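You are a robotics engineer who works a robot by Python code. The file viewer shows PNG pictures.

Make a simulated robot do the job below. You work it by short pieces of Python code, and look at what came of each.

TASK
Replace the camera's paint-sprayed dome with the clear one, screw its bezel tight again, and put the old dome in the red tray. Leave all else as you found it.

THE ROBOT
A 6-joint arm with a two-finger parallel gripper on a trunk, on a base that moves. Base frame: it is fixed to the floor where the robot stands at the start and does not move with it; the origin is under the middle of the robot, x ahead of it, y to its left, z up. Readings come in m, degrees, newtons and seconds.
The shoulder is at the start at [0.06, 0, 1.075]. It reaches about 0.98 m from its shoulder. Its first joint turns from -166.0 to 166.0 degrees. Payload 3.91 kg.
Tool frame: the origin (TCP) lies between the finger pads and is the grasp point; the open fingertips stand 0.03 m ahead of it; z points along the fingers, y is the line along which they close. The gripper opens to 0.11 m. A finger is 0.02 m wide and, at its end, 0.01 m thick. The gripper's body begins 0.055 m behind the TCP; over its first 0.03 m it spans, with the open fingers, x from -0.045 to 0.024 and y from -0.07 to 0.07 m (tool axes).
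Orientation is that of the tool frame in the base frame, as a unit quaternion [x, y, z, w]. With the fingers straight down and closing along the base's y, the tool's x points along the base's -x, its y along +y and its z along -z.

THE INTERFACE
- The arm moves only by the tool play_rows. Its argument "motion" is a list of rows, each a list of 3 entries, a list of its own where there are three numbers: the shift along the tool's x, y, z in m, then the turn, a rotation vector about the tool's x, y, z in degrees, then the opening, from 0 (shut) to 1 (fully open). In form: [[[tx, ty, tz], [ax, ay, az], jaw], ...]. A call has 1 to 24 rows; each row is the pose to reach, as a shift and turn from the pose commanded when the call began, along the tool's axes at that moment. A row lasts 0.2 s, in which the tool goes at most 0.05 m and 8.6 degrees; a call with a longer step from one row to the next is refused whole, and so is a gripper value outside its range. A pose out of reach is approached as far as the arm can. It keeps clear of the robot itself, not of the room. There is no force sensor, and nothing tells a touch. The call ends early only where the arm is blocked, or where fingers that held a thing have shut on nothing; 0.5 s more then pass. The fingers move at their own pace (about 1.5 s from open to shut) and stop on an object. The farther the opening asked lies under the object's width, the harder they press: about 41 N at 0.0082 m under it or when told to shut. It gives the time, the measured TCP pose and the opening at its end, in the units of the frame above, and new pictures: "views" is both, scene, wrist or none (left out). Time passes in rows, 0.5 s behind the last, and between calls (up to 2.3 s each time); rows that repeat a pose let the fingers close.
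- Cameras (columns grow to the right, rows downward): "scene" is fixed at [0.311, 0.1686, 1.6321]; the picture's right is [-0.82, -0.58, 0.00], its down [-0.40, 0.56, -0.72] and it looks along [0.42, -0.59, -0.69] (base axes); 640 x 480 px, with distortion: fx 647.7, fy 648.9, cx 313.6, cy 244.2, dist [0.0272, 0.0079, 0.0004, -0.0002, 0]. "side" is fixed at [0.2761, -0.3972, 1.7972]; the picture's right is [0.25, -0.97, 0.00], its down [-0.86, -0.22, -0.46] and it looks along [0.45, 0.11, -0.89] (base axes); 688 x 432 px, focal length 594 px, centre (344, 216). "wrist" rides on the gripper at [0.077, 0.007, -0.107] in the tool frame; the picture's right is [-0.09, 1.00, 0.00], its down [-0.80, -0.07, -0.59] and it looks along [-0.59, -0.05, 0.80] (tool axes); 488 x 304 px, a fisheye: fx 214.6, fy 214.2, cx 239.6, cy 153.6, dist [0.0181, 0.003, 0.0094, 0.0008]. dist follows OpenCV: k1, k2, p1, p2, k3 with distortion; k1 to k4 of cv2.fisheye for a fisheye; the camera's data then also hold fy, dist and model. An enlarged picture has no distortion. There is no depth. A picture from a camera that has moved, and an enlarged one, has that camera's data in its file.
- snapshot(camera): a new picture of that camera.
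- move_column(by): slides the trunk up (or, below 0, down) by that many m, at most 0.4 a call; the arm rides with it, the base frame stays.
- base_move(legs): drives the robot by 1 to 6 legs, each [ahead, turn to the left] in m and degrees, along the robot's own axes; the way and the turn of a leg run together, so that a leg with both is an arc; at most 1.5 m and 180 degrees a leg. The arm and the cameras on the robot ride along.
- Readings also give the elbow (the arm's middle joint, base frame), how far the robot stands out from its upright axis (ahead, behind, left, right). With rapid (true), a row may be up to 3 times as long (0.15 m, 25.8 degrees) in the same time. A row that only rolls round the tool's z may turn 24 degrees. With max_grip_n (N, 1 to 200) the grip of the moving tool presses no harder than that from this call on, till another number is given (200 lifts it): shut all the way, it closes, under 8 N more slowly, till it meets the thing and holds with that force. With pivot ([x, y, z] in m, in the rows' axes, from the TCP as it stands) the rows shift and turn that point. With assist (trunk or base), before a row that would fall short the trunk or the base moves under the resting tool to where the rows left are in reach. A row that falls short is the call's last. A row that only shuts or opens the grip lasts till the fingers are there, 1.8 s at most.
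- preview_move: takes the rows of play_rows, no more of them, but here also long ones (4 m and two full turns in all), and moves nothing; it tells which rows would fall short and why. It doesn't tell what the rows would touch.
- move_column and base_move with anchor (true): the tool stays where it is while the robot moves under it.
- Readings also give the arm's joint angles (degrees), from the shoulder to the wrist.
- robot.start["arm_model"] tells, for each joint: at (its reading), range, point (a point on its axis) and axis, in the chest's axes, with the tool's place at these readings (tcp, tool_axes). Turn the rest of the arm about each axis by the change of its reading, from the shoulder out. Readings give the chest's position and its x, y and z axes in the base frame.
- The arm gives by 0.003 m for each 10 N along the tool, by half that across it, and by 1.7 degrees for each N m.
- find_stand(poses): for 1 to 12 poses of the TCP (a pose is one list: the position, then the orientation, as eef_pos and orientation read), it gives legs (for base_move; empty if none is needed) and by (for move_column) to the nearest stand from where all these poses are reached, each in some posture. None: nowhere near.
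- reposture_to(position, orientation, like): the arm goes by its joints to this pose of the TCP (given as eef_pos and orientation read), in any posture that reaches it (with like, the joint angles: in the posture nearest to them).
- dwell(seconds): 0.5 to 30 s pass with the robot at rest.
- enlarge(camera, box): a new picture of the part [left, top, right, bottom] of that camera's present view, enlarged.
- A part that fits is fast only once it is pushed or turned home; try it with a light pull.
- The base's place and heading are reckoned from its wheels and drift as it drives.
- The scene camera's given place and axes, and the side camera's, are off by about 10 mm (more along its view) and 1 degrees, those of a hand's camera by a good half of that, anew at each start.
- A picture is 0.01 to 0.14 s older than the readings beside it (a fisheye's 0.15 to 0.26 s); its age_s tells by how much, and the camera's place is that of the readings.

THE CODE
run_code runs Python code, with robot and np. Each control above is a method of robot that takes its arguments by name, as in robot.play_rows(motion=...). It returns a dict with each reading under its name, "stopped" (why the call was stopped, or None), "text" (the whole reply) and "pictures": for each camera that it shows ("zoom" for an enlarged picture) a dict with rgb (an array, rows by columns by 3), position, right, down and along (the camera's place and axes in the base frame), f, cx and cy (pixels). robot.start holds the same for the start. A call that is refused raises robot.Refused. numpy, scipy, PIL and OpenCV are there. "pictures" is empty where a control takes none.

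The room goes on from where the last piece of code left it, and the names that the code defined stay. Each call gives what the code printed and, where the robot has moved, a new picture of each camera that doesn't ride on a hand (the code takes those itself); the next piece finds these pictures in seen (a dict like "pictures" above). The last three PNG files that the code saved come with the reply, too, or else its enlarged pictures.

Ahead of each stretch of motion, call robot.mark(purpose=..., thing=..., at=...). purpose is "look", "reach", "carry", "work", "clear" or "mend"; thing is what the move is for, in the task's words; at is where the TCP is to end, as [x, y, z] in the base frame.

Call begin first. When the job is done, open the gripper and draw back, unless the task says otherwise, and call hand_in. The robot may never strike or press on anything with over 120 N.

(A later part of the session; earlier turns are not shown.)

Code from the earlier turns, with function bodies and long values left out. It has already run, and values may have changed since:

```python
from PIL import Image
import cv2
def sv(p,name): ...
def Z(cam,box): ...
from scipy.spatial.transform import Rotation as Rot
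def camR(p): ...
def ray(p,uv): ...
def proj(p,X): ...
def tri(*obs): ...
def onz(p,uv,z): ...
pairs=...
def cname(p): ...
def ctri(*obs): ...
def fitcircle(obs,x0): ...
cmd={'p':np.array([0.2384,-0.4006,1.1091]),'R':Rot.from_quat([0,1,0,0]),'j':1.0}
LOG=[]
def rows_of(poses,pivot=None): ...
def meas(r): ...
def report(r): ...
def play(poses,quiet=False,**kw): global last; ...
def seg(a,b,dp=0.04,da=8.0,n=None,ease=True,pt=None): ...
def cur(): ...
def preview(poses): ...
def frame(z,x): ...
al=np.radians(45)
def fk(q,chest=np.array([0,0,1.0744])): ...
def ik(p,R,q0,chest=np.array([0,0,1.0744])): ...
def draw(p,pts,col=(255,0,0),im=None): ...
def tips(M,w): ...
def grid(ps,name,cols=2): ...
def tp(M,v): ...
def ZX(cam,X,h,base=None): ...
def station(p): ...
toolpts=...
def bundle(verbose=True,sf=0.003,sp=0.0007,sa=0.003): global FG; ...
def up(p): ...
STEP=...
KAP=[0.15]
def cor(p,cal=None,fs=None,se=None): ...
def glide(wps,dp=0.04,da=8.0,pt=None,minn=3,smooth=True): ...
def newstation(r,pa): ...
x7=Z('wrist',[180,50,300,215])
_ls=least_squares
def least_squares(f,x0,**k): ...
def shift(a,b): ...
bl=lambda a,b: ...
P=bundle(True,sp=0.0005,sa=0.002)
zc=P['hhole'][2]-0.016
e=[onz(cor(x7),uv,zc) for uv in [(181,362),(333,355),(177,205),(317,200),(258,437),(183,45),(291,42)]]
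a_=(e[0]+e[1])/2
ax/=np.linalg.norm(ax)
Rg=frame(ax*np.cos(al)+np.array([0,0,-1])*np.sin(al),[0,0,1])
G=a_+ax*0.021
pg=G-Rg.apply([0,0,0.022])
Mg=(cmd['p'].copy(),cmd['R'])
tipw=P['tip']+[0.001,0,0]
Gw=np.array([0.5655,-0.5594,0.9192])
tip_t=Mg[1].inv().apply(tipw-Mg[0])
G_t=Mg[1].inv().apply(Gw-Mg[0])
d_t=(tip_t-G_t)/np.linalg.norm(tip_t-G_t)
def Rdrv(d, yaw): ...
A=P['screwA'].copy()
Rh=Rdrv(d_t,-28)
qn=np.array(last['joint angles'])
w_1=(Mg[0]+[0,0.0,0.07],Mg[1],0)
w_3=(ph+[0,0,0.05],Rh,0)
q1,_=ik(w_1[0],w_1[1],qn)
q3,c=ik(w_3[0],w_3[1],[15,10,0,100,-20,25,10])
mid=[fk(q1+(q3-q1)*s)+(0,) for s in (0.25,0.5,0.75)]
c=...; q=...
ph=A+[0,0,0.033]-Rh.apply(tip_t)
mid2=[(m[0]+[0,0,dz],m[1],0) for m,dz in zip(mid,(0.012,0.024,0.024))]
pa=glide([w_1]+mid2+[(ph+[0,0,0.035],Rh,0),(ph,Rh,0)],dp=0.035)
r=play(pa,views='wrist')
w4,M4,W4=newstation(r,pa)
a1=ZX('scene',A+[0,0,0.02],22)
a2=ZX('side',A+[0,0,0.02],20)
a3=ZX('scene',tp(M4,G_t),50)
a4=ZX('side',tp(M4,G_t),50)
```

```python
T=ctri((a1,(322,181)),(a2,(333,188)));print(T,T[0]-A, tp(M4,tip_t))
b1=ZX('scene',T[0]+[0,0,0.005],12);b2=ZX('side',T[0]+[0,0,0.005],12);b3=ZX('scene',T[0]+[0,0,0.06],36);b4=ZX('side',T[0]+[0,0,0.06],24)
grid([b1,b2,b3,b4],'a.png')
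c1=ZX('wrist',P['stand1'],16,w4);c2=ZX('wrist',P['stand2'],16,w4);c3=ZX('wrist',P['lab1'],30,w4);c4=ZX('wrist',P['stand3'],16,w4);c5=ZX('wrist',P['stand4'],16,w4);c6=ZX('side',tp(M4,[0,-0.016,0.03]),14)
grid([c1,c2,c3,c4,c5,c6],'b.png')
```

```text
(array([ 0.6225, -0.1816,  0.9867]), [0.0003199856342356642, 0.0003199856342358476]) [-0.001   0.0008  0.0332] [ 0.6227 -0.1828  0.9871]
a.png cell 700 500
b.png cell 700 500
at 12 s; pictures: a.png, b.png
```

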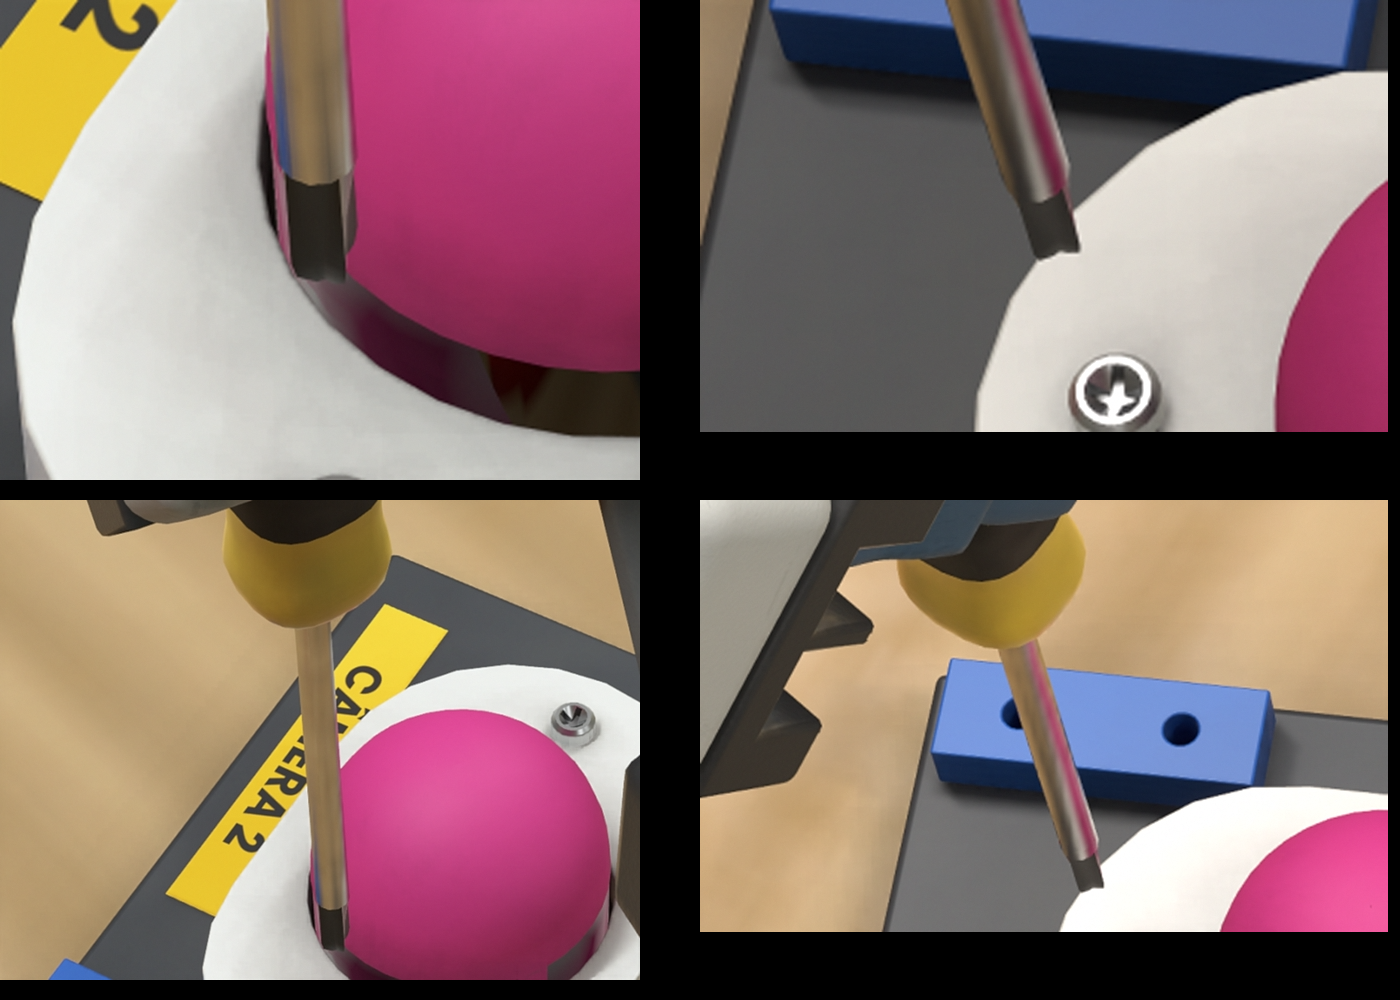

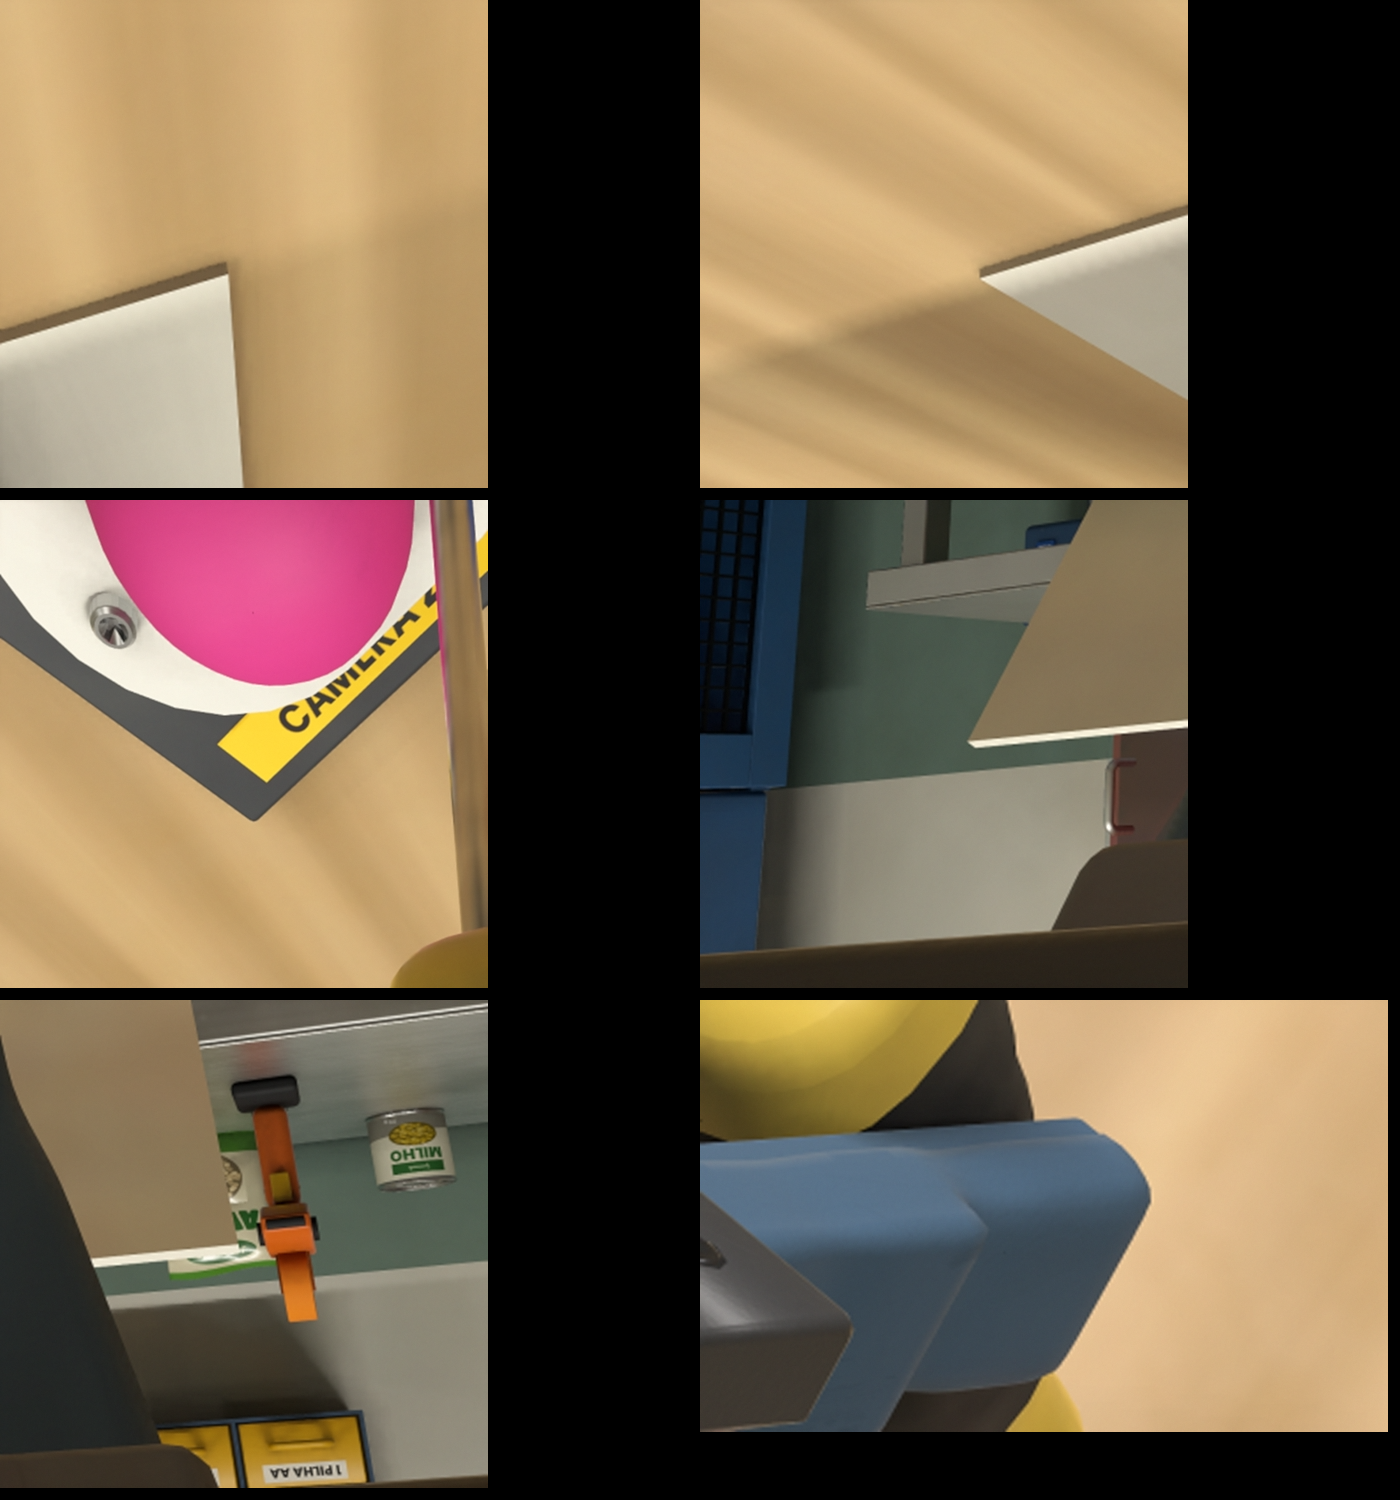

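```python
pairs['stand1']+=((c1,(229,275)),);pairs['stand2']+=((c2,(280,279)),);pairs['lab1']+=((c3,(267,282)),);pairs['lab2']+=((c3,(217,244)),);pairs['screwB']+=((c3,(115,130)),)
pairs['stand3']+=((c4,(268,241)),);pairs['stand4']+=((c5,(237,245)),)
pairs['f4Lm']=((c6,(377,117)),);toolpts['f4Lm']=(4,-1,-1,W4)
KAP[0]=0.4; STEP[3]=np.zeros(6)
_STEP=dict(STEP); STEP[1]=np.zeros(6);STEP[2]=np.zeros(6)
for k in (0,0.3,0.6):
    KAP[0]=k;P=bundle(False,sp=0.0005,sa=0.002);print(P['screwA'],P['screwB'],P['stand1'])
KAP[0]=0.3;P=bundle(True,sp=0.0005,sa=0.002)
A=P['screwA'].copy();B=P['screwB'].copy()
def line3(obs):
    # obs: [(picture,[uv,...])] points on the image of one straight line -> point at given z, direction
    def res(x):
        d=np.array([x[2],x[3],1.]);p=np.array([x[0],x[1],1.0]);r=[]
        for pic,uvs in obs:
            for uv in uvs:
                o,e=ray(cor(pic),uv);n=np.cross(e,d);r.append((o-p)@n/np.linalg.norm(n))
        return np.array(r)*1000
    s=_ls(res,[0.62,-0.2,0,0]);x=s.x
    return (lambda z:np.array([x[0]+x[2]*(z-1),x[1]+x[3]*(z-1),z])),np.degrees(x[2:]),s.fun
L,tilt,f=line3([(b1,[(316.5,170),(308,0)]),(b3,[(312,130),(331.5,400)]),(b2,[(338,178),(281,0)]),(b4,[(316.5,146),(380,345)])])
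print(tilt,f,L(0.9867)-A,L(1.155),tp(M4,G_t))
print(ctri((b1,(321,279)),(b2,(361,252))))
```

```text
{'scene': array([-0.0053,  0.0057, -0.0064, -0.0162, -0.0123, -0.0099]), 'side': array([-0.0002,  0.0029,  0.0076, -0.0003,  0.0012,  0.0067]), 'wrist': array([ 0.0037, -0.0028,  0.014 ,  0.0144, -0.002 ,  0.0099])} {'scene': np.float64(-0.00013526156799254028), 'side': np.float64(0.0007888387797390483), 'wrist': np.float64(-0.002798337929432302)} [-0.0002  0.0001 -0.0006] {0: array([ 0.,  0.,  0.,  0.,  0., -0.]), 1: array([ 0.    , -0.0002, -0.    , -0.    ,  0.0003, -0.0004]), 2: array([-0.0003,  0.0002, -0.0002,  0.0001,  0.0001, -0.0002]), 3: array([ 0.0008, -0.    , -0.    , -0.0002,  0.001 ,  0.0002]), 4: array([-0.0003, -0.    ,  0.0003, -0.    ,  0.0005, -0.0017])} 30.221774369008358
[ 0.6238 -0.1848  0.9534] [ 0.6357 -0.2763  0.9534] [ 0.8479 -0.1697  0.9035]
{'scene': array([-0.0053,  0.005 , -0.0063, -0.0166, -0.0121, -0.0101]), 'side': array([ 0.    ,  0.0028,  0.0075, -0.0005,  0.001 ,  0.0067]), 'wrist': array([ 0.0039, -0.0026,  0.0139,  0.0164, -0.0035,  0.0095])} {'scene': np.float64(-0.00016283057195266834), 'side': np.float64(0.0007547785848065358), 'wrist': np.float64(-0.001751009757618286)} [-0.0002  0.0001 -0.0005] {0: array([ 0., -0.,  0.,  0., -0., -0.]), 1: array([ 0.    , -0.0002, -0.    , -0.0001,  0.0003, -0.0004]), 2: array([-0.0003,  0.0002, -0.0002,  0.0001,  0.0001, -0.0002]), 3: array([ 0.0007, -0.    ,  0.    , -0.0002,  0.0007,  0.0001]), 4: array([-0.0003,  0.    ,  0.0002,  0.    ,  0.0006, -0.0014])} 29.604911339387648
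[ 0.6235 -0.1849  0.954 ] [ 0.6355 -0.2764  0.9541] [ 0.8475 -0.1699  0.9041]
{'scene': array([-0.0052,  0.0043, -0.0063, -0.017 , -0.0118, -0.0102]), 'side': array([ 0.0003,  0.0027,  0.0073, -0.0007,  0.0008,  0.0068]), 'wrist': array([ 0.0041, -0.0024,  0.0138,  0.0184, -0.0049,  0.009 ])} {'scene': np.float64(-0.0001904484783109696), 'side': np.float64(0.0007126212630831876), 'wrist': np.float64(-0.0007443722794461328)} [-0.0002  0.0001 -0.0004] {0: array([ 0., -0., -0.,  0., -0.,  0.]), 1: array([ 0.    , -0.0002, -0.    , -0.0001,  0.0004, -0.0004]), 2: array([-0.0003,  0.0002, -0.0002,  0.    ,  0.0001, -0.0002]), 3: array([ 0.0006, -0.    ,  0.0001, -0.0003,  0.0004,  0.0001]), 4: array([-0.0002,  0.0001,  0.0001,  0.0001,  0.0007, -0.0011])} 30.025430699384945
[ 0.6232 -0.1851  0.9547] [ 0.6352 -0.2765  0.9548] [ 0.8471 -0.17    0.9048]
{'scene': array([-0.0053,  0.005 , -0.0063, -0.0166, -0.0121, -0.0101]), 'side': array([ 0.    ,  0.0028,  0.0075, -0.0005,  0.001 ,  0.0067]), 'wrist': array([ 0.0039, -0.0026,  0.0139,  0.0164, -0.0035,  0.0095])} {'scene': np.float64(-0.0001628303901256346), 'side': np.float64(0.0007547786806430295), 'wrist': np.float64(-0.00175100967410991)} [-0.0002  0.0001 -0.0005] {0: array([ 0., -0.,  0., -0., -0.,  0.]), 1: array([ 0.    , -0.0002, -0.    , -0.0001,  0.0003, -0.0004]), 2: array([-0.0003,  0.0002, -0.0002,  0.0001,  0.0001, -0.0002]), 3: array([ 0.0007, -0.    ,  0.    , -0.0002,  0.0007,  0.0001]), 4: array([-0.0003,  0.    ,  0.0002,  0.    ,  0.0006, -0.0014])} 29.60491133938824
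screwA [ 0.6235 -0.1849  0.954 ] [0. 0.]
screwB [ 0.6355 -0.2764  0.9541] [0.0002 0.0001 0.0002]
hole1 [ 0.681  -0.1432  0.9227] [0.0002 0.0002]
hole2 [ 0.6849 -0.1731  0.9227] [0. 0.]
pl_nl [ 0.5428 -0.1415  0.911 ] [0.0001 0.0001]
pl_nr [ 0.5683 -0.3394  0.911 ] [0.0001 0.0001]
pl_fr [ 0.7159 -0.3199  0.911 ] [0.0001 0.0001]
lab1 [ 0.7083 -0.3065  0.9112] [0.0001 0.0002 0.0003]
lab2 [ 0.6924 -0.3089  0.9111] [0.0001 0.0001 0.0002]
lab3 [ 0.6966 -0.217   0.9111] [0. 0.]
blk1 [ 0.6881 -0.1268  0.9227] [0.0005 0.0005]
blk2 [ 0.6693 -0.1296  0.9227] [0.0003 0.0003]
blk3 [ 0.6961 -0.1867  0.9227] [0.0002 0.0002]
tip [ 0.5566 -0.7251  0.9112] [0.0001 0.0001]
shaftend [ 0.5571 -0.7092  0.913 ] [0.0002 0.0002]
hhole [ 0.5694 -0.5355  0.9359] [0.0002 0.0002 0.     0.0002]
stand1 [ 0.8475 -0.1699  0.9041] [0.0001 0.0001 0.    ]
stand2 [ 0.7507 -0.5793  0.9041] [0.0001 0.0001 0.     0.    ]
stand3 [ 0.7891 -0.5887  1.1652] [0.     0.0001 0.0001]
stand4 [ 0.886  -0.179   1.1651] [0.     0.0001 0.0001]
gtray1 [ 0.6425 -0.4765  0.914 ] [0.0004 0.0004]
gtray2 [ 0.5753 -0.7603  0.914 ] [0.0001 0.0001]
gtray3 [ 0.4748 -0.436   0.914 ] [0.0009 0.0009]
red [ 0.6897 -0.0126  0.9238] [0.0009 0.0009]
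[-0.1447  0.9217] [-0.0692  0.2237 -0.0613 -0.0933  0.0229  0.016  -0.0079 -0.0309] [-0.0009  0.0008  0.0327] [ 0.6221 -0.1814  1.155 ] [ 0.6234 -0.182   1.1553]
(array([ 0.6227, -0.1841,  0.9869]), [0.00029934474713133103, 0.000299344747131458])
at 12 s; pictures: none, as the robot has not moved
```

```python
C=(cmd['p'],cmd['R'])
tip_t=C[1].inv().apply(L(0.9868)-C[0]); d_t=C[1].inv().apply(L(0.98)-L(1.08)); d_t/=np.linalg.norm(d_t); print(tip_t,d_t)
d_t=(d_t+np.array([0.667,-0.0061,0.745]))/2;d_t/=np.linalg.norm(d_t)
Rh=Rdrv(d_t,-28)
def at_tip(X,R): return (np.array(X)-R.apply(tip_t),R,0)
tg=at_tip(A+[0,0,0.002],Rh)
robot.mark(purpose='reach',thing='bezel screw',at=[float(x) for x in tg[0]])
r=play(glide([tg],dp=0.014))
def look(X,name='a.png',h=12,extra=()):
    u1=ZX('scene',X,h);u2=ZX('side',X,h);grid([u1,u2]+list(extra),name);return u1,u2
u1,u2=look(A+[0,0,0.005])
print(proj(cor(u1),A),proj(cor(u2),A),proj(cor(u1),A+[0,0,0.002]),proj(cor(u2),A+[0,0,0.002]))
```

```text
[ 0.1124 -0.0029  0.1466] [ 0.6596 -0.0191  0.7514]
t 13.3 p [ 0.6126 -0.1788  1.1394] err mm [ 0.5 -0.5 -0.9] rot(tool) [0.13 0.07 0.05] w 0.032 q [15.2, 11.1, 0.0, 111.2, -25.5, 18.5, 34.4] 
a.png cell 700 500
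[337.0284 281.7782] [357.6878 247.0775] [336.178  267.2222] [355.2409 238.3621]
at 13 s; pictures: scene, side, a.png
```

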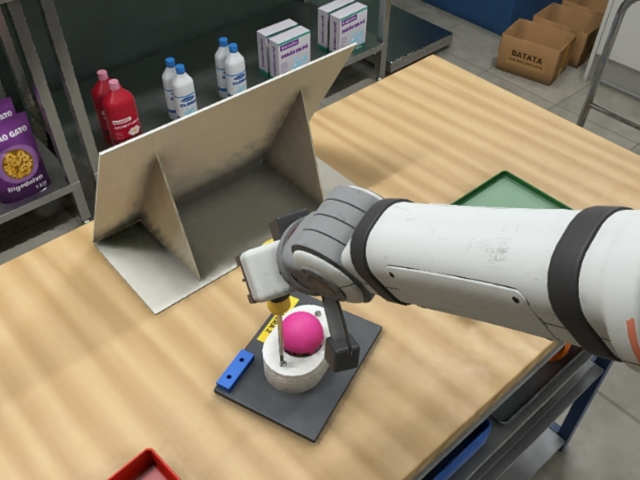

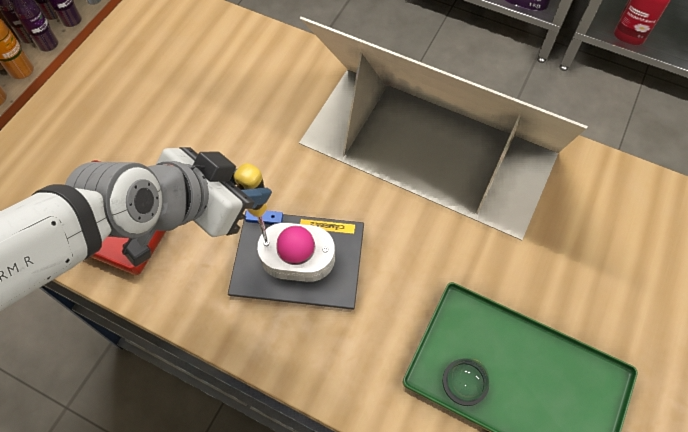

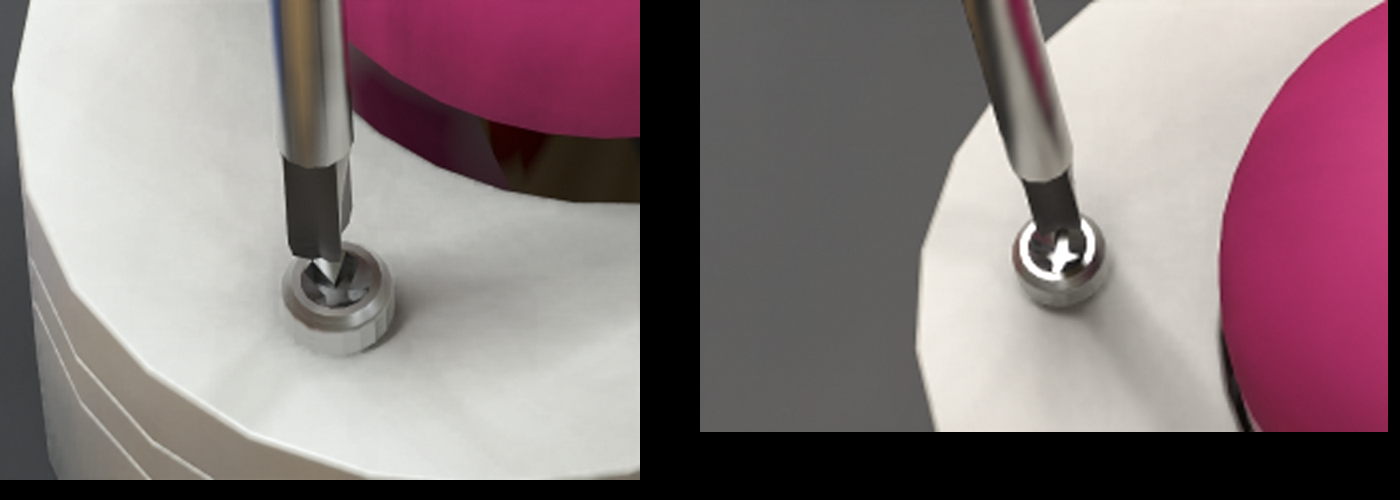

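```python
from scipy.ndimage import map_coordinates
def shaft_in(p,tip,d,s0=0.019,s1=0.075,rng=0.004,rad=(0.0027,0.0028,0.0029,0.003,0.0031)):
    q=cor(p);im=cv2.GaussianBlur(p['rgb'].astype(np.float32),(0,0),1.0)
    ss=np.linspace(s0,s1,70);X=tip[None]-ss[:,None]*d[None]
    n=np.cross(X.mean(0)-q['position'],d);n/=np.linalg.norm(n)
    st=0.00005;offs=np.arange(-rng-0.0065,rng+0.0065,st)
    uv=proj(q,(X[:,None]+offs[None,:,None]*n).reshape(-1,3)).reshape(len(ss),len(offs),2)-0.5
    I=np.stack([map_coordinates(im[...,c],[uv[...,1],uv[...,0]],order=1,mode='nearest') for c in range(3)],-1)
    Gd=np.sqrt(np.linalg.norm(np.gradient(I,axis=1),axis=2))
    best=(-1,);f=(ss-s0)/(s1-s0);ar=np.arange(len(ss))
    o0=np.arange(-rng,rng,st)
    for dd in np.arange(-0.003,0.00301,0.0001):
        c=o0[:,None]+dd*f[None]
        for r_ in rad:
            i1=np.round((c-r_-offs[0])/st).astype(int);i2=np.round((c+r_-offs[0])/st).astype(int)
            sc=Gd[ar[None],i1].mean(1)*Gd[ar[None],i2].mean(1);k=sc.argmax()
            if sc[k]>best[0]: best=(sc[k],o0[k],dd,r_)
    sc,o,dd,r_=best
    E=[X[0]+o*n,X[-1]+(o+dd)*n];vis=p['rgb'].copy()
    for sg in(-1,1):
        for t in np.linspace(0,1,8):
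            u=proj(q,E[0]*(1-t)+E[1]*t+sg*r_*n)-0.5;cv2.circle(vis,(int(u[0]*16),int(u[1]*16)),20,(0,255,0),-1,cv2.LINE_AA,4)
    return [proj(q,e) for e in E],sc,r_,vis
def shaft(tip=None,d=None,rng=0.004,cams=('scene','side'),s1=0.07):
    tip=tp(cur(),tip_t) if tip is None else tip; d=cmd['R'].apply(d_t) if d is None else d
    obs=[];vis=[];info=[]
    for cam in cams:
        p=ZX(cam,tip-0.033*d,{'scene':24,'side':17,'wrist':18}[cam]);uv,sc,r_,v=shaft_in(p,tip,d,rng=rng,s1=s1);obs.append((p,uv));vis.append(v);info.append((round(float(sc),1),r_))
    L,tilt,f=line3(obs)
    print('shaft tip',L(tip[2]),'vs cmd mm',np.round((L(tip[2])-tip)*1000,2),'tilt',np.round(tilt,2),info)
    return L,vis
L,vis=shaft();grid(vis,'a.png');print(L(A[2])-A)
```

```text
shaft tip [ 0.6251 -0.1849  0.956 ] vs cmd mm [1.58 0.03 0.  ] tilt [0.1  0.06] [(11.6, 0.0028), (15.0, 0.0031)]
a.png cell 700 500
[0.0016 0.     0.    ]
at 13 s; pictures: a.png
```

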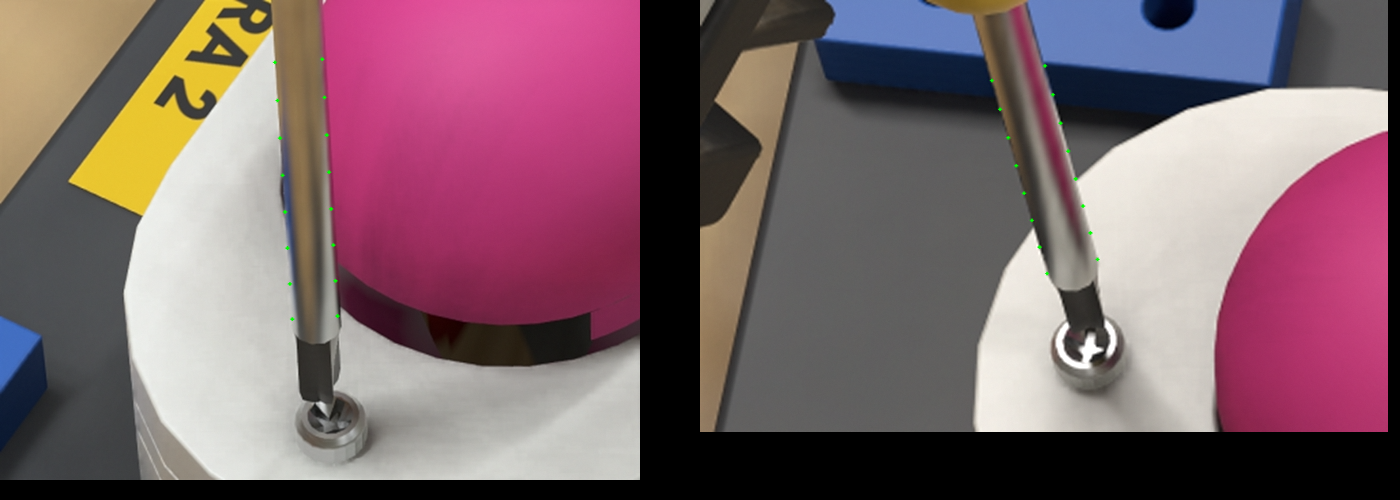

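```python
tip_t=cmd['R'].inv().apply(L(0.956)-cmd['p'])
def Z6(X): return look(X,h=9)
tg=at_tip(A+[0,0,-0.0035],Rh)
robot.mark(purpose='work',thing='bezel screw',at=[float(x) for x in tg[0]])
r=play([at_tip(A+[0,0,0.001],Rh),at_tip(A+[0,0,-0.002],Rh),tg])
u3,u4=look(A+[0,0,0.005])
L,vis=shaft()
```

```text
t 14.1 p [ 0.6113 -0.1795  1.136 ] err mm [ 0.8 -1.2  1.2] rot(tool) [-0.02 -0.15  0.14] w 0.032 q [15.3, 11.2, 0.0, 111.9, -26.4, 17.5, 35.3] 
a.png cell 700 500
shaft tip [ 0.6233 -0.185   0.9505] vs cmd mm [-0.22 -0.07  0.  ] tilt [0.29 0.18] [(9.3, 0.0027), (14.6, 0.0031)]
at 14 s; pictures: scene, side, a.png
```

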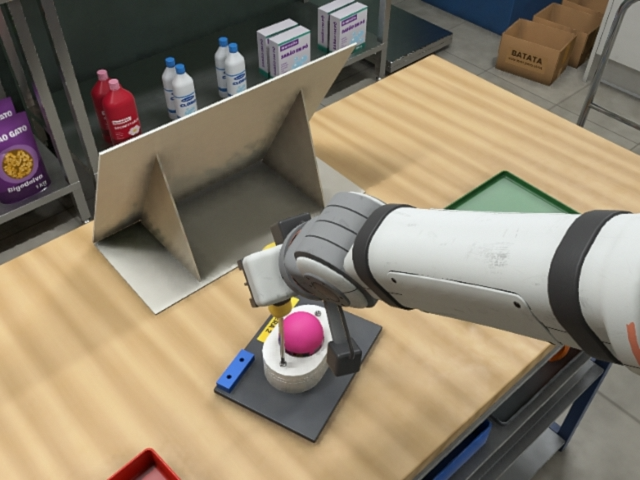

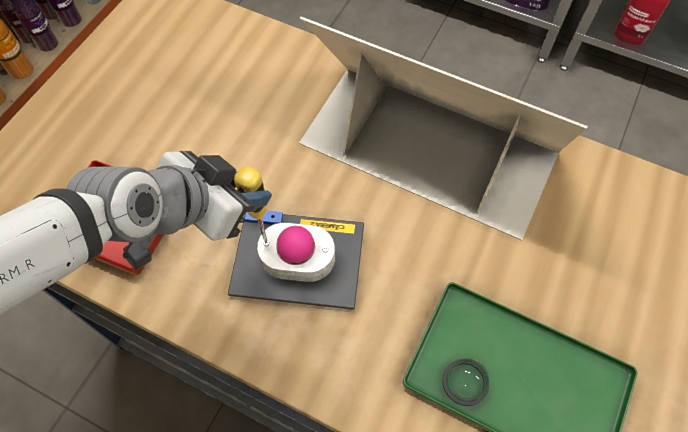

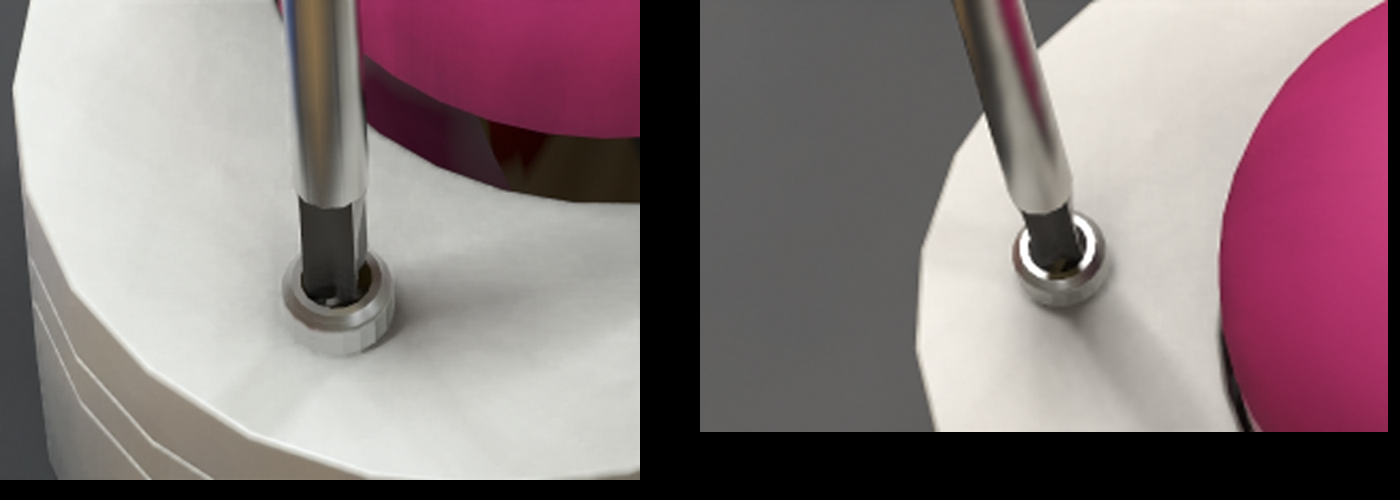

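```python
def chord_mid(tip,d):
    s=np.linspace(0.150,0.194,441);X=tip[None]-s[:,None]*d[None]
    ok=(np.abs(X[:,0])<=0.01)&(X[:,2]<=0.03)&(X[:,2]>=-0.045)
    return X[ok].mean(0)
def swing(tip,d,seat,dal,slide,yaw0,yaw1,n):
    w=np.array([min(1,(i+1)*0.4,(n-i)*0.4) for i in range(n)]);w/=w.sum();out=[];c=0
    for wi in w:
        for _ in range(5):
            m=chord_mid(tip,d);Ry=Rot.from_euler('y',dal*wi/5,degrees=True)
            tip=m+Ry.apply(tip-m);d=Ry.apply(d);tip=tip-d*slide*wi/5
        c+=wi;R=Rdrv(d,yaw0+(yaw1-yaw0)*c);out.append((seat-R.apply(tip),R,0))
    return out,tip,d
TIP_T0,D_T0=tip_t.copy(),d_t.copy()
seat=A+[0,0,-0.0035]
o,t_,d_=swing(tip_t,d_t,seat,-41.5,0.012,-28,-28,12);print(t_,d_)
o,t_,d_=swing(tip_t,d_t,seat,-18,0.004,-28,-28,6);print(t_,d_)
robot.mark(purpose='work',thing='screwdriver',at=[float(x) for x in o[-1][0]])
r=play([cur()]*2+o,max_grip_n=4,views='wrist')
tip_t,d_t=t_,d_
L,vis=shaft()
u3,u4=look(A+[0,0,0.005],extra=[ZX('side',tp(cur(),[0,0,0.02]),36),ZX('scene',tp(cur(),[0,0,0.04]),50)])
Image.fromarray(r['pictures']['wrist']['rgb']).resize((976,608),Image.LANCZOS).save('c.png')
```

```text
[-0.0059 -0.002   0.1794] [ 0.001  -0.0126  0.9999]
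[ 0.0643 -0.0021  0.1729] [ 0.3996 -0.0126  0.9166]
t 16.0 p [ 0.6155 -0.1803  1.1352] err mm [1.1 0.1 0.5] rot(tool) [ 0.11 -0.06  0.11] w 0.0325 q [16.6, 16.8, 0.0, 98.4, -5.9, 41.7, 15.0] 
shaft tip [ 0.6233 -0.1851  0.9505] vs cmd mm [-0.15 -0.13  0.  ] tilt [0.24 0.41] [(10.5, 0.0028), (15.0, 0.0031)]
a.png cell 700 500
at 16 s; pictures: scene, side, a.png, c.png
```

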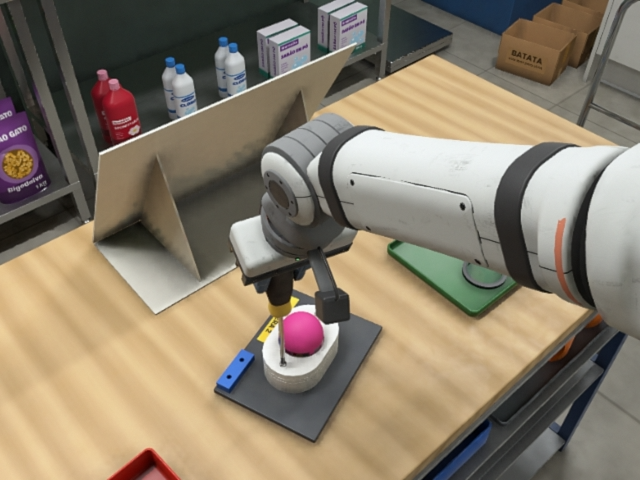

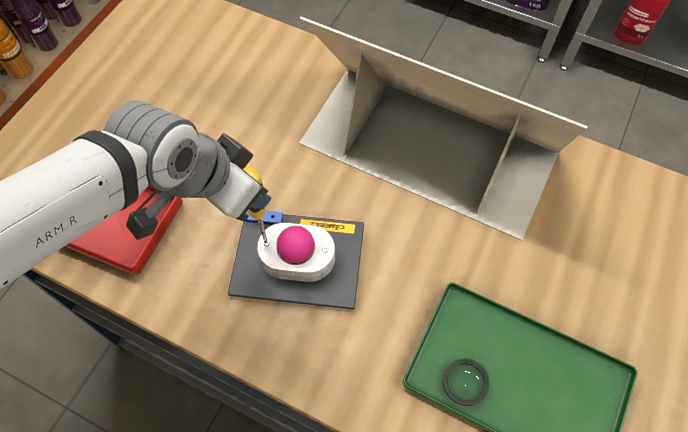

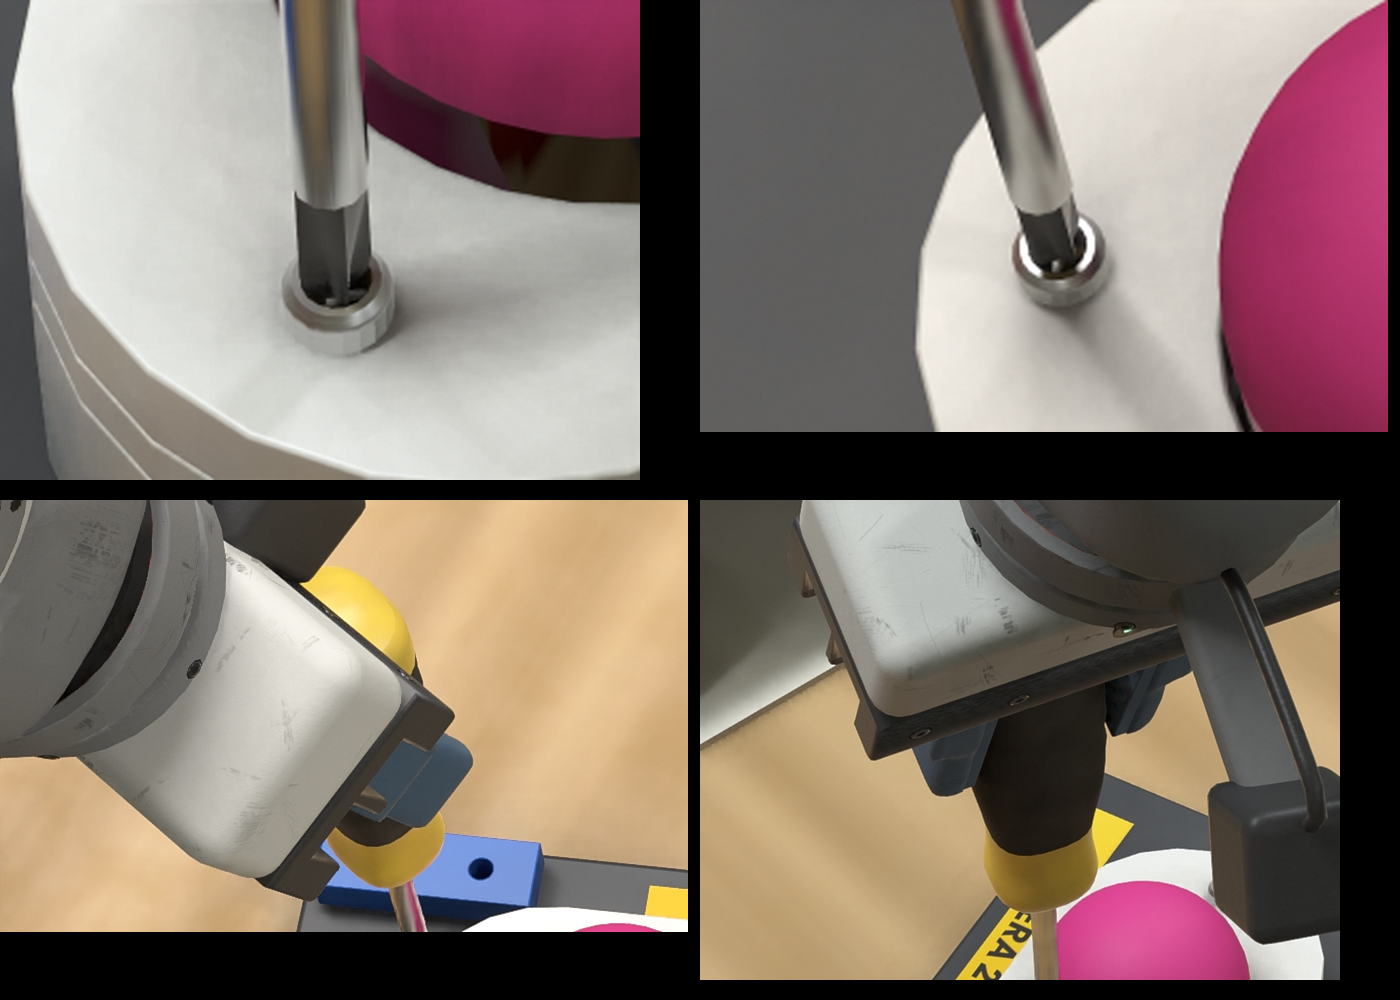

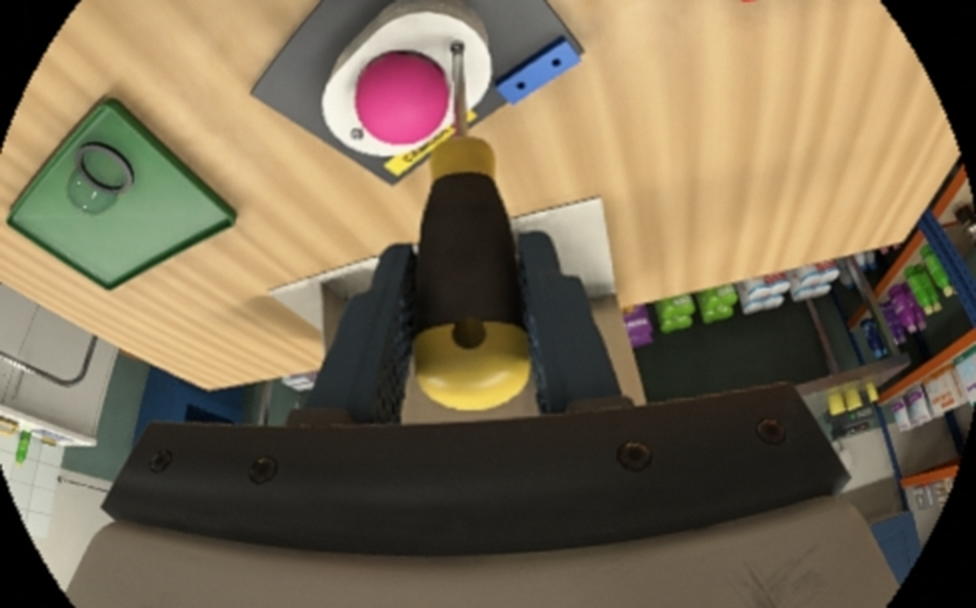

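```python
a0=np.degrees(np.arctan2(d_t[0],d_t[2]))
o,t_,d_=swing(tip_t,d_t,seat,-a0,0.004,-28,-28,7);print(t_,d_)
robot.mark(purpose='work',thing='screwdriver',at=[float(x) for x in o[-1][0]])
r=play(o,views='wrist')
tip_t,d_t=t_,d_
L,vis=shaft()
w5,M5,W5=newstation(r,o)
e1=ZX('wrist',tp(cur(),[0,0,0.04]),75,w5);e2=ZX('wrist',A+[0,0,0.01],14,w5)
u3,u4=look(A+[0,0,0.005],extra=vis+[e1,e2])
```

```text
[-0.0057 -0.002   0.1834] [ 0.     -0.0126  0.9999]
t 17.9 p [ 0.6197 -0.1816  1.1369] err mm [1.4 0.9 3. ] rot(tool) [ 0.44 -0.17  0.13] w 0.0337 q [18.2, 28.1, 0.0, 78.2, 0.3, 73.4, 9.8] 
shaft tip [ 0.6234 -0.1849  0.9505] vs cmd mm [-0.07  0.    0.  ] tilt [-0.52  0.6 ] [(10.5, 0.0028), (13.6, 0.0031)]
a.png cell 700 500
at 18 s; pictures: scene, side, a.png
```

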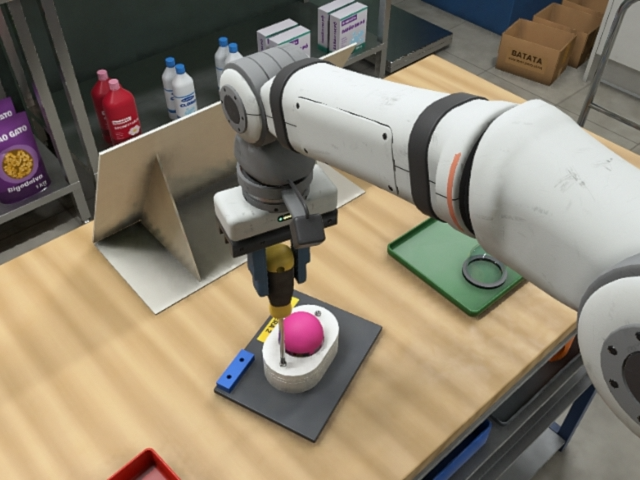

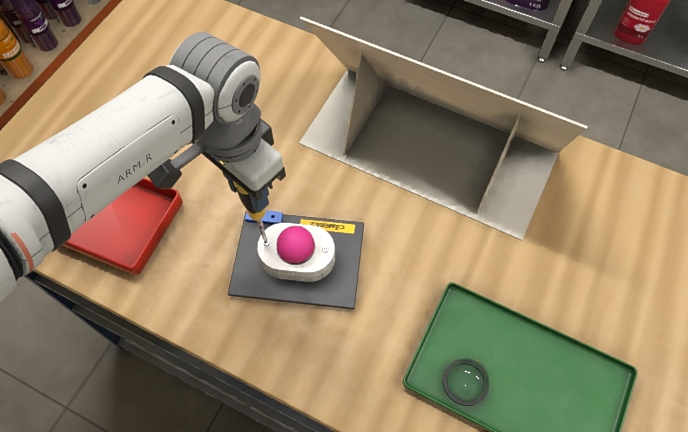

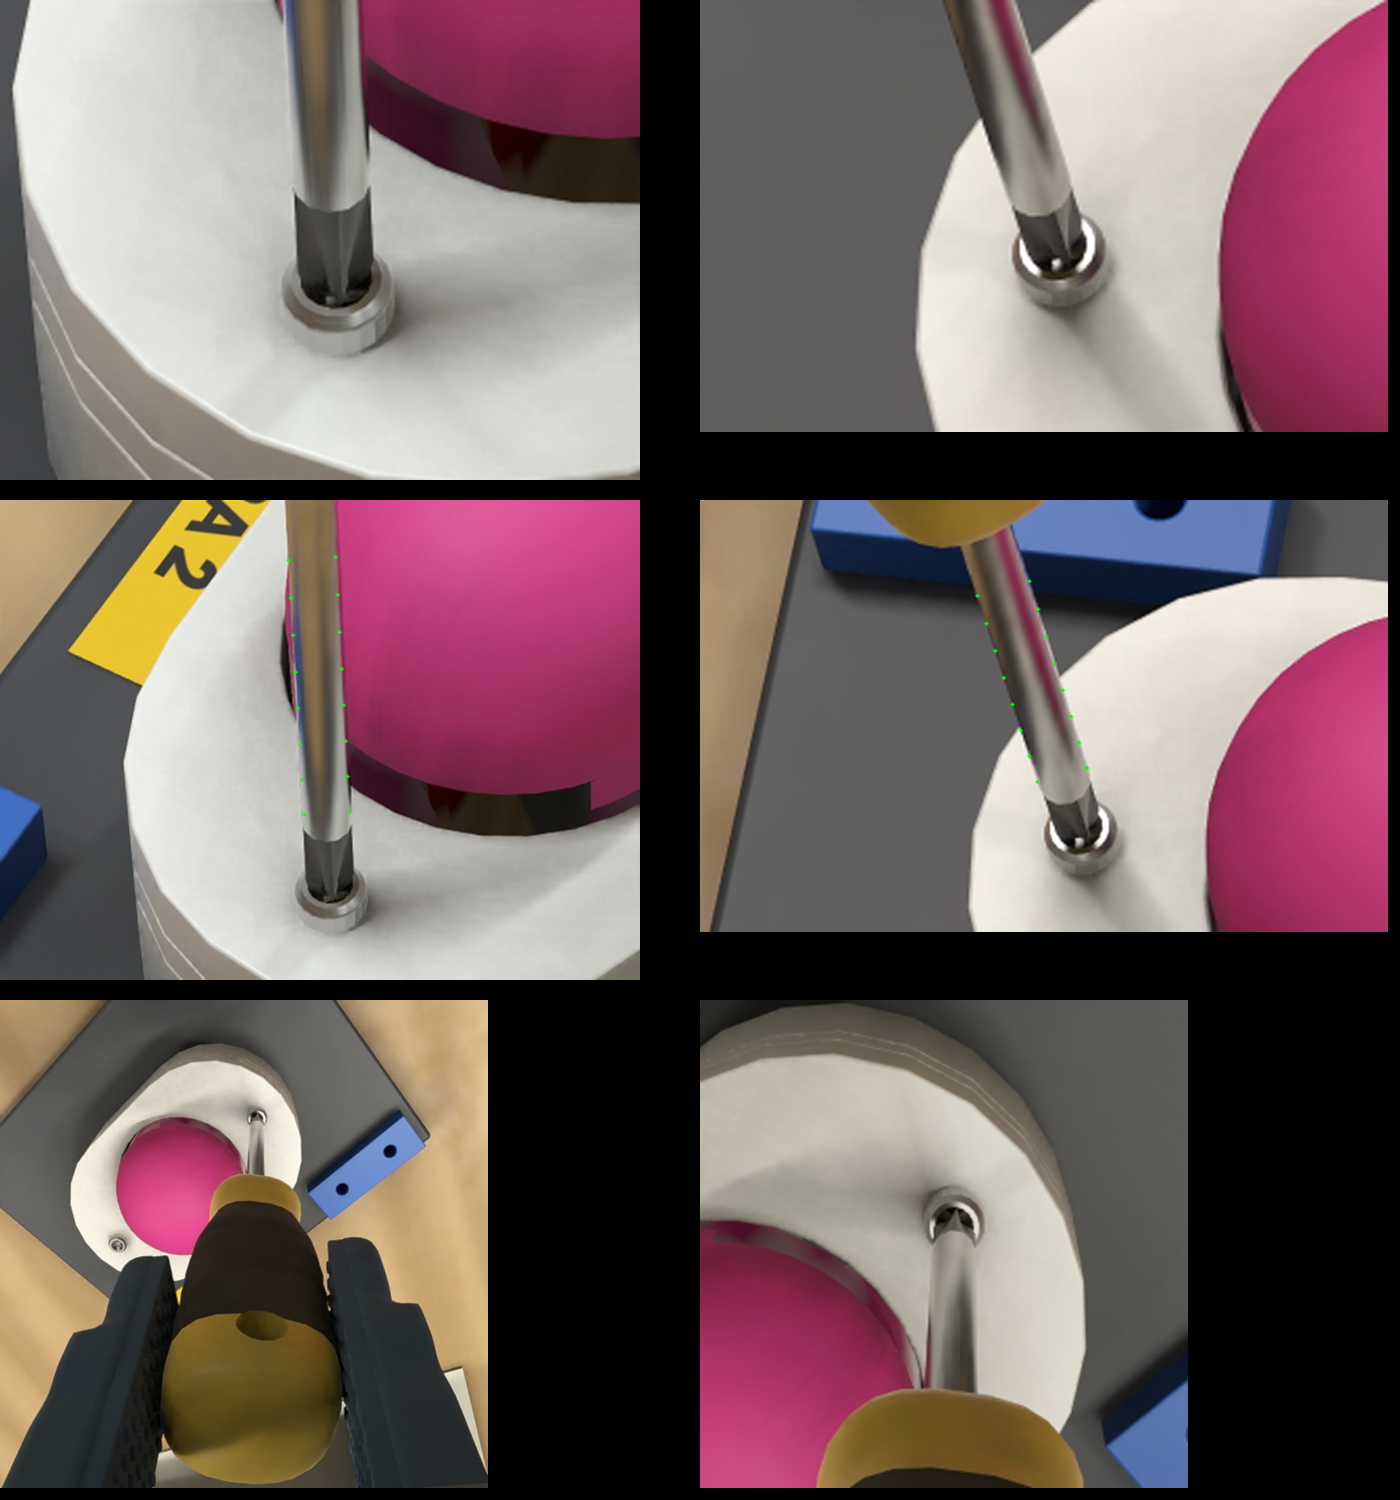

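```python
print('handle in tool (cmd)',cmd['R'].inv().apply(L(1.125)-cmd['p']),'(meas)',M5[1].inv().apply(L(1.125)-M5[0]))
print('tip in tool (cmd)',cmd['R'].inv().apply(L(0.9515)-cmd['p']),'(meas)',M5[1].inv().apply(L(0.9515)-M5[0]))
pk,Rk=fk(r['joint angles'],np.array(r['chest position']));print((pk-cmd['p'])*1000,(cmd['R'].inv()*Rk).as_rotvec(degrees=True))
for c,r_ in LOG:
    pk,Rk=fk(r_['joint angles'],np.array(r_['chest position']));print((pk-c['p'])*1000,(c['R'].inv()*Rk).as_rotvec(degrees=True),r_['chest position'])
print(proj(cor(e2),A),(onz(cor(e2),(254,221),A[2])-A)*1000)
hv=[ZX('scene',tp(cur(),[0,0,0.03]),45),ZX('side',tp(cur(),[0,0,0.04]),26)]
ims=[]
for p in hv:
    im=draw(p,[L(z) for z in np.arange(1.0,1.16,0.01)],(0,255,0));ims.append(draw(p,tips((cmd['p']+[0,0,0.003],cmd['R']),W5),im=im))
grid(ims,'a.png')
```

```text
handle in tool (cmd) [-0.0034  0.001   0.0089] (meas) [-0.0026 -0.0004  0.0119]
tip in tool (cmd) [-0.0057 -0.002   0.1824] (meas) [-0.0043 -0.0021  0.1854]
[ 0.6416 -0.0101  3.2624] [ 0.3933 -0.2457  0.0747]
[-1.1202  1.0113  1.6922] [-0.1208 -0.2329 -0.1614] [-0.0003, 0.0003, 1.0744]
[-0.2157  0.7669  0.5403] [-0.0173 -0.2067 -0.0187] [0.0001, 0.0003, 1.0744]
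[-0.0556  1.7843  2.2986] [-0.1101  0.1957  0.0664] [-0.0006, 0.0008, 1.0745]
[-1.205   1.197   0.1063] [-0.0532  0.0518 -0.0124] [-0.0002, 0.0003, 1.0744]
[-0.3052  0.6436  1.0024] [ 0.2021  0.0168 -0.1735] [-0.0001, 0.0003, 1.0744]
[ 0.0696 -0.3505  0.2383] [0.1228 0.0491 0.1346] [-0.0002, 0.0004, 1.0744]
[ 0.2356 -0.3504  1.4596] [-0.016  -0.1514  0.1451] [-0.0005, 0.0005, 1.0745]
[0.3603 0.7603 0.6266] [ 0.1055  0.005  -0.0377] [-0.0003, 0.0004, 1.0744]
[ 0.6416 -0.0101  3.2624] [ 0.3933 -0.2457  0.0747] [-0.0005, 0.0003, 1.0745]
[247.2857 231.169 ] [-0.6587  1.6501  0.    ]
a.png cell 700 500
at 18 s; pictures: a.png
```

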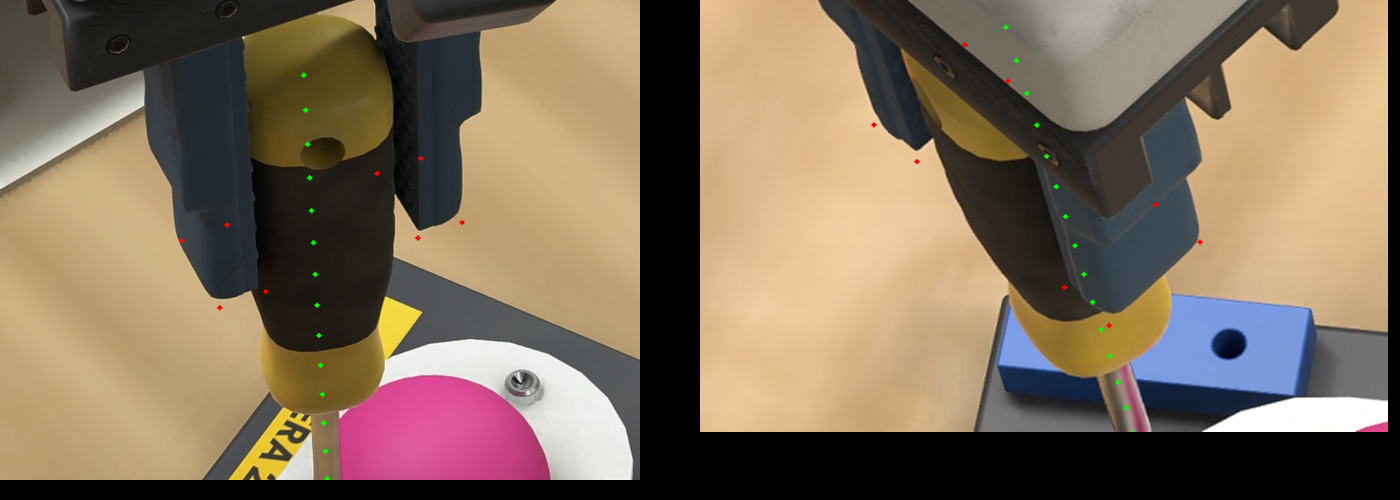

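```python
tip_t=np.array([-0.0045,-0.001,0.1854]); d_t=np.array([0,0,1.])
def RY(yaw): return Rot.from_euler('z',yaw,degrees=True)*Rot.from_quat([0,1,0,0])
YAW=[-28.]
def pose_at(xy,z,yaw): return at_tip([xy[0],xy[1],z],RY(yaw))
def turn_rows(xy,z0,z1,y0,y1,rate=22):
    n=2
    while True:
        w=np.array([min(1,(i+1)*0.5,(n-i)*0.4) for i in range(n)])
        if w.sum()*rate>=abs(y1-y0): break
        n+=1
    return [pose_at(xy,z0+(z1-z0)*c,y0+(y1-y0)*c) for c in np.cumsum(w)/w.sum()]
def rows_of(poses,pivot=None):
    R0=cmd['R'];p0=cmd['p'];rows=[];prev=np.zeros(3)
    pv=np.zeros(3) if pivot is None else np.array(pivot)
    for p,R,j in poses:
        t=R0.inv().apply(np.array(p)+R.apply(pv)-p0-R0.apply(pv)); a=np.degrees((R0.inv()*R).as_rotvec())
        na=np.linalg.norm(a)
        if na>1e-6:
            b=a*(1-360/na)
            if np.linalg.norm(b-prev)<np.linalg.norm(a-prev): a=b
        prev=a
        rows.append([[round(float(x),6) for x in t],[round(float(x),5) for x in a],float(j)])
    return rows
o=[pose_at(A,0.948,-28),pose_at(A,0.9472,-28)]+turn_rows(A,0.947,0.947,-28,50,rate=8)
robot.mark(purpose='work',thing='bezel screw',at=[float(x) for x in o[-1][0]])
r=play(o,max_grip_n=200,views='wrist');YAW[0]=50
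L,vis=shaft()
e2=ZX('wrist',A+[0,0,0.005],12,r['pictures']['wrist'])
u3,u4=look(A+[0,0,0.005],extra=[e2,ZX('wrist',tp(cur(),[0,0,0.04]),75,r['pictures']['wrist'])])
```

```text
t 21.1 p [ 0.6208 -0.1882  1.135 ] err mm [ 1.  -0.5  2.6] rot(tool) [-0.25  0.26 -0.05] w 0.0334 q [18.5, 28.9, 0.0, 77.0, -0.2, 74.4, -68.5] 
shaft tip [ 0.6234 -0.1851  0.947 ] vs cmd mm [-0.13 -0.14  0.  ] tilt [-0.29 -0.18] [(9.0, 0.0027), (14.6, 0.0031)]
a.png cell 700 500
at 21 s; pictures: scene, side, a.png
```

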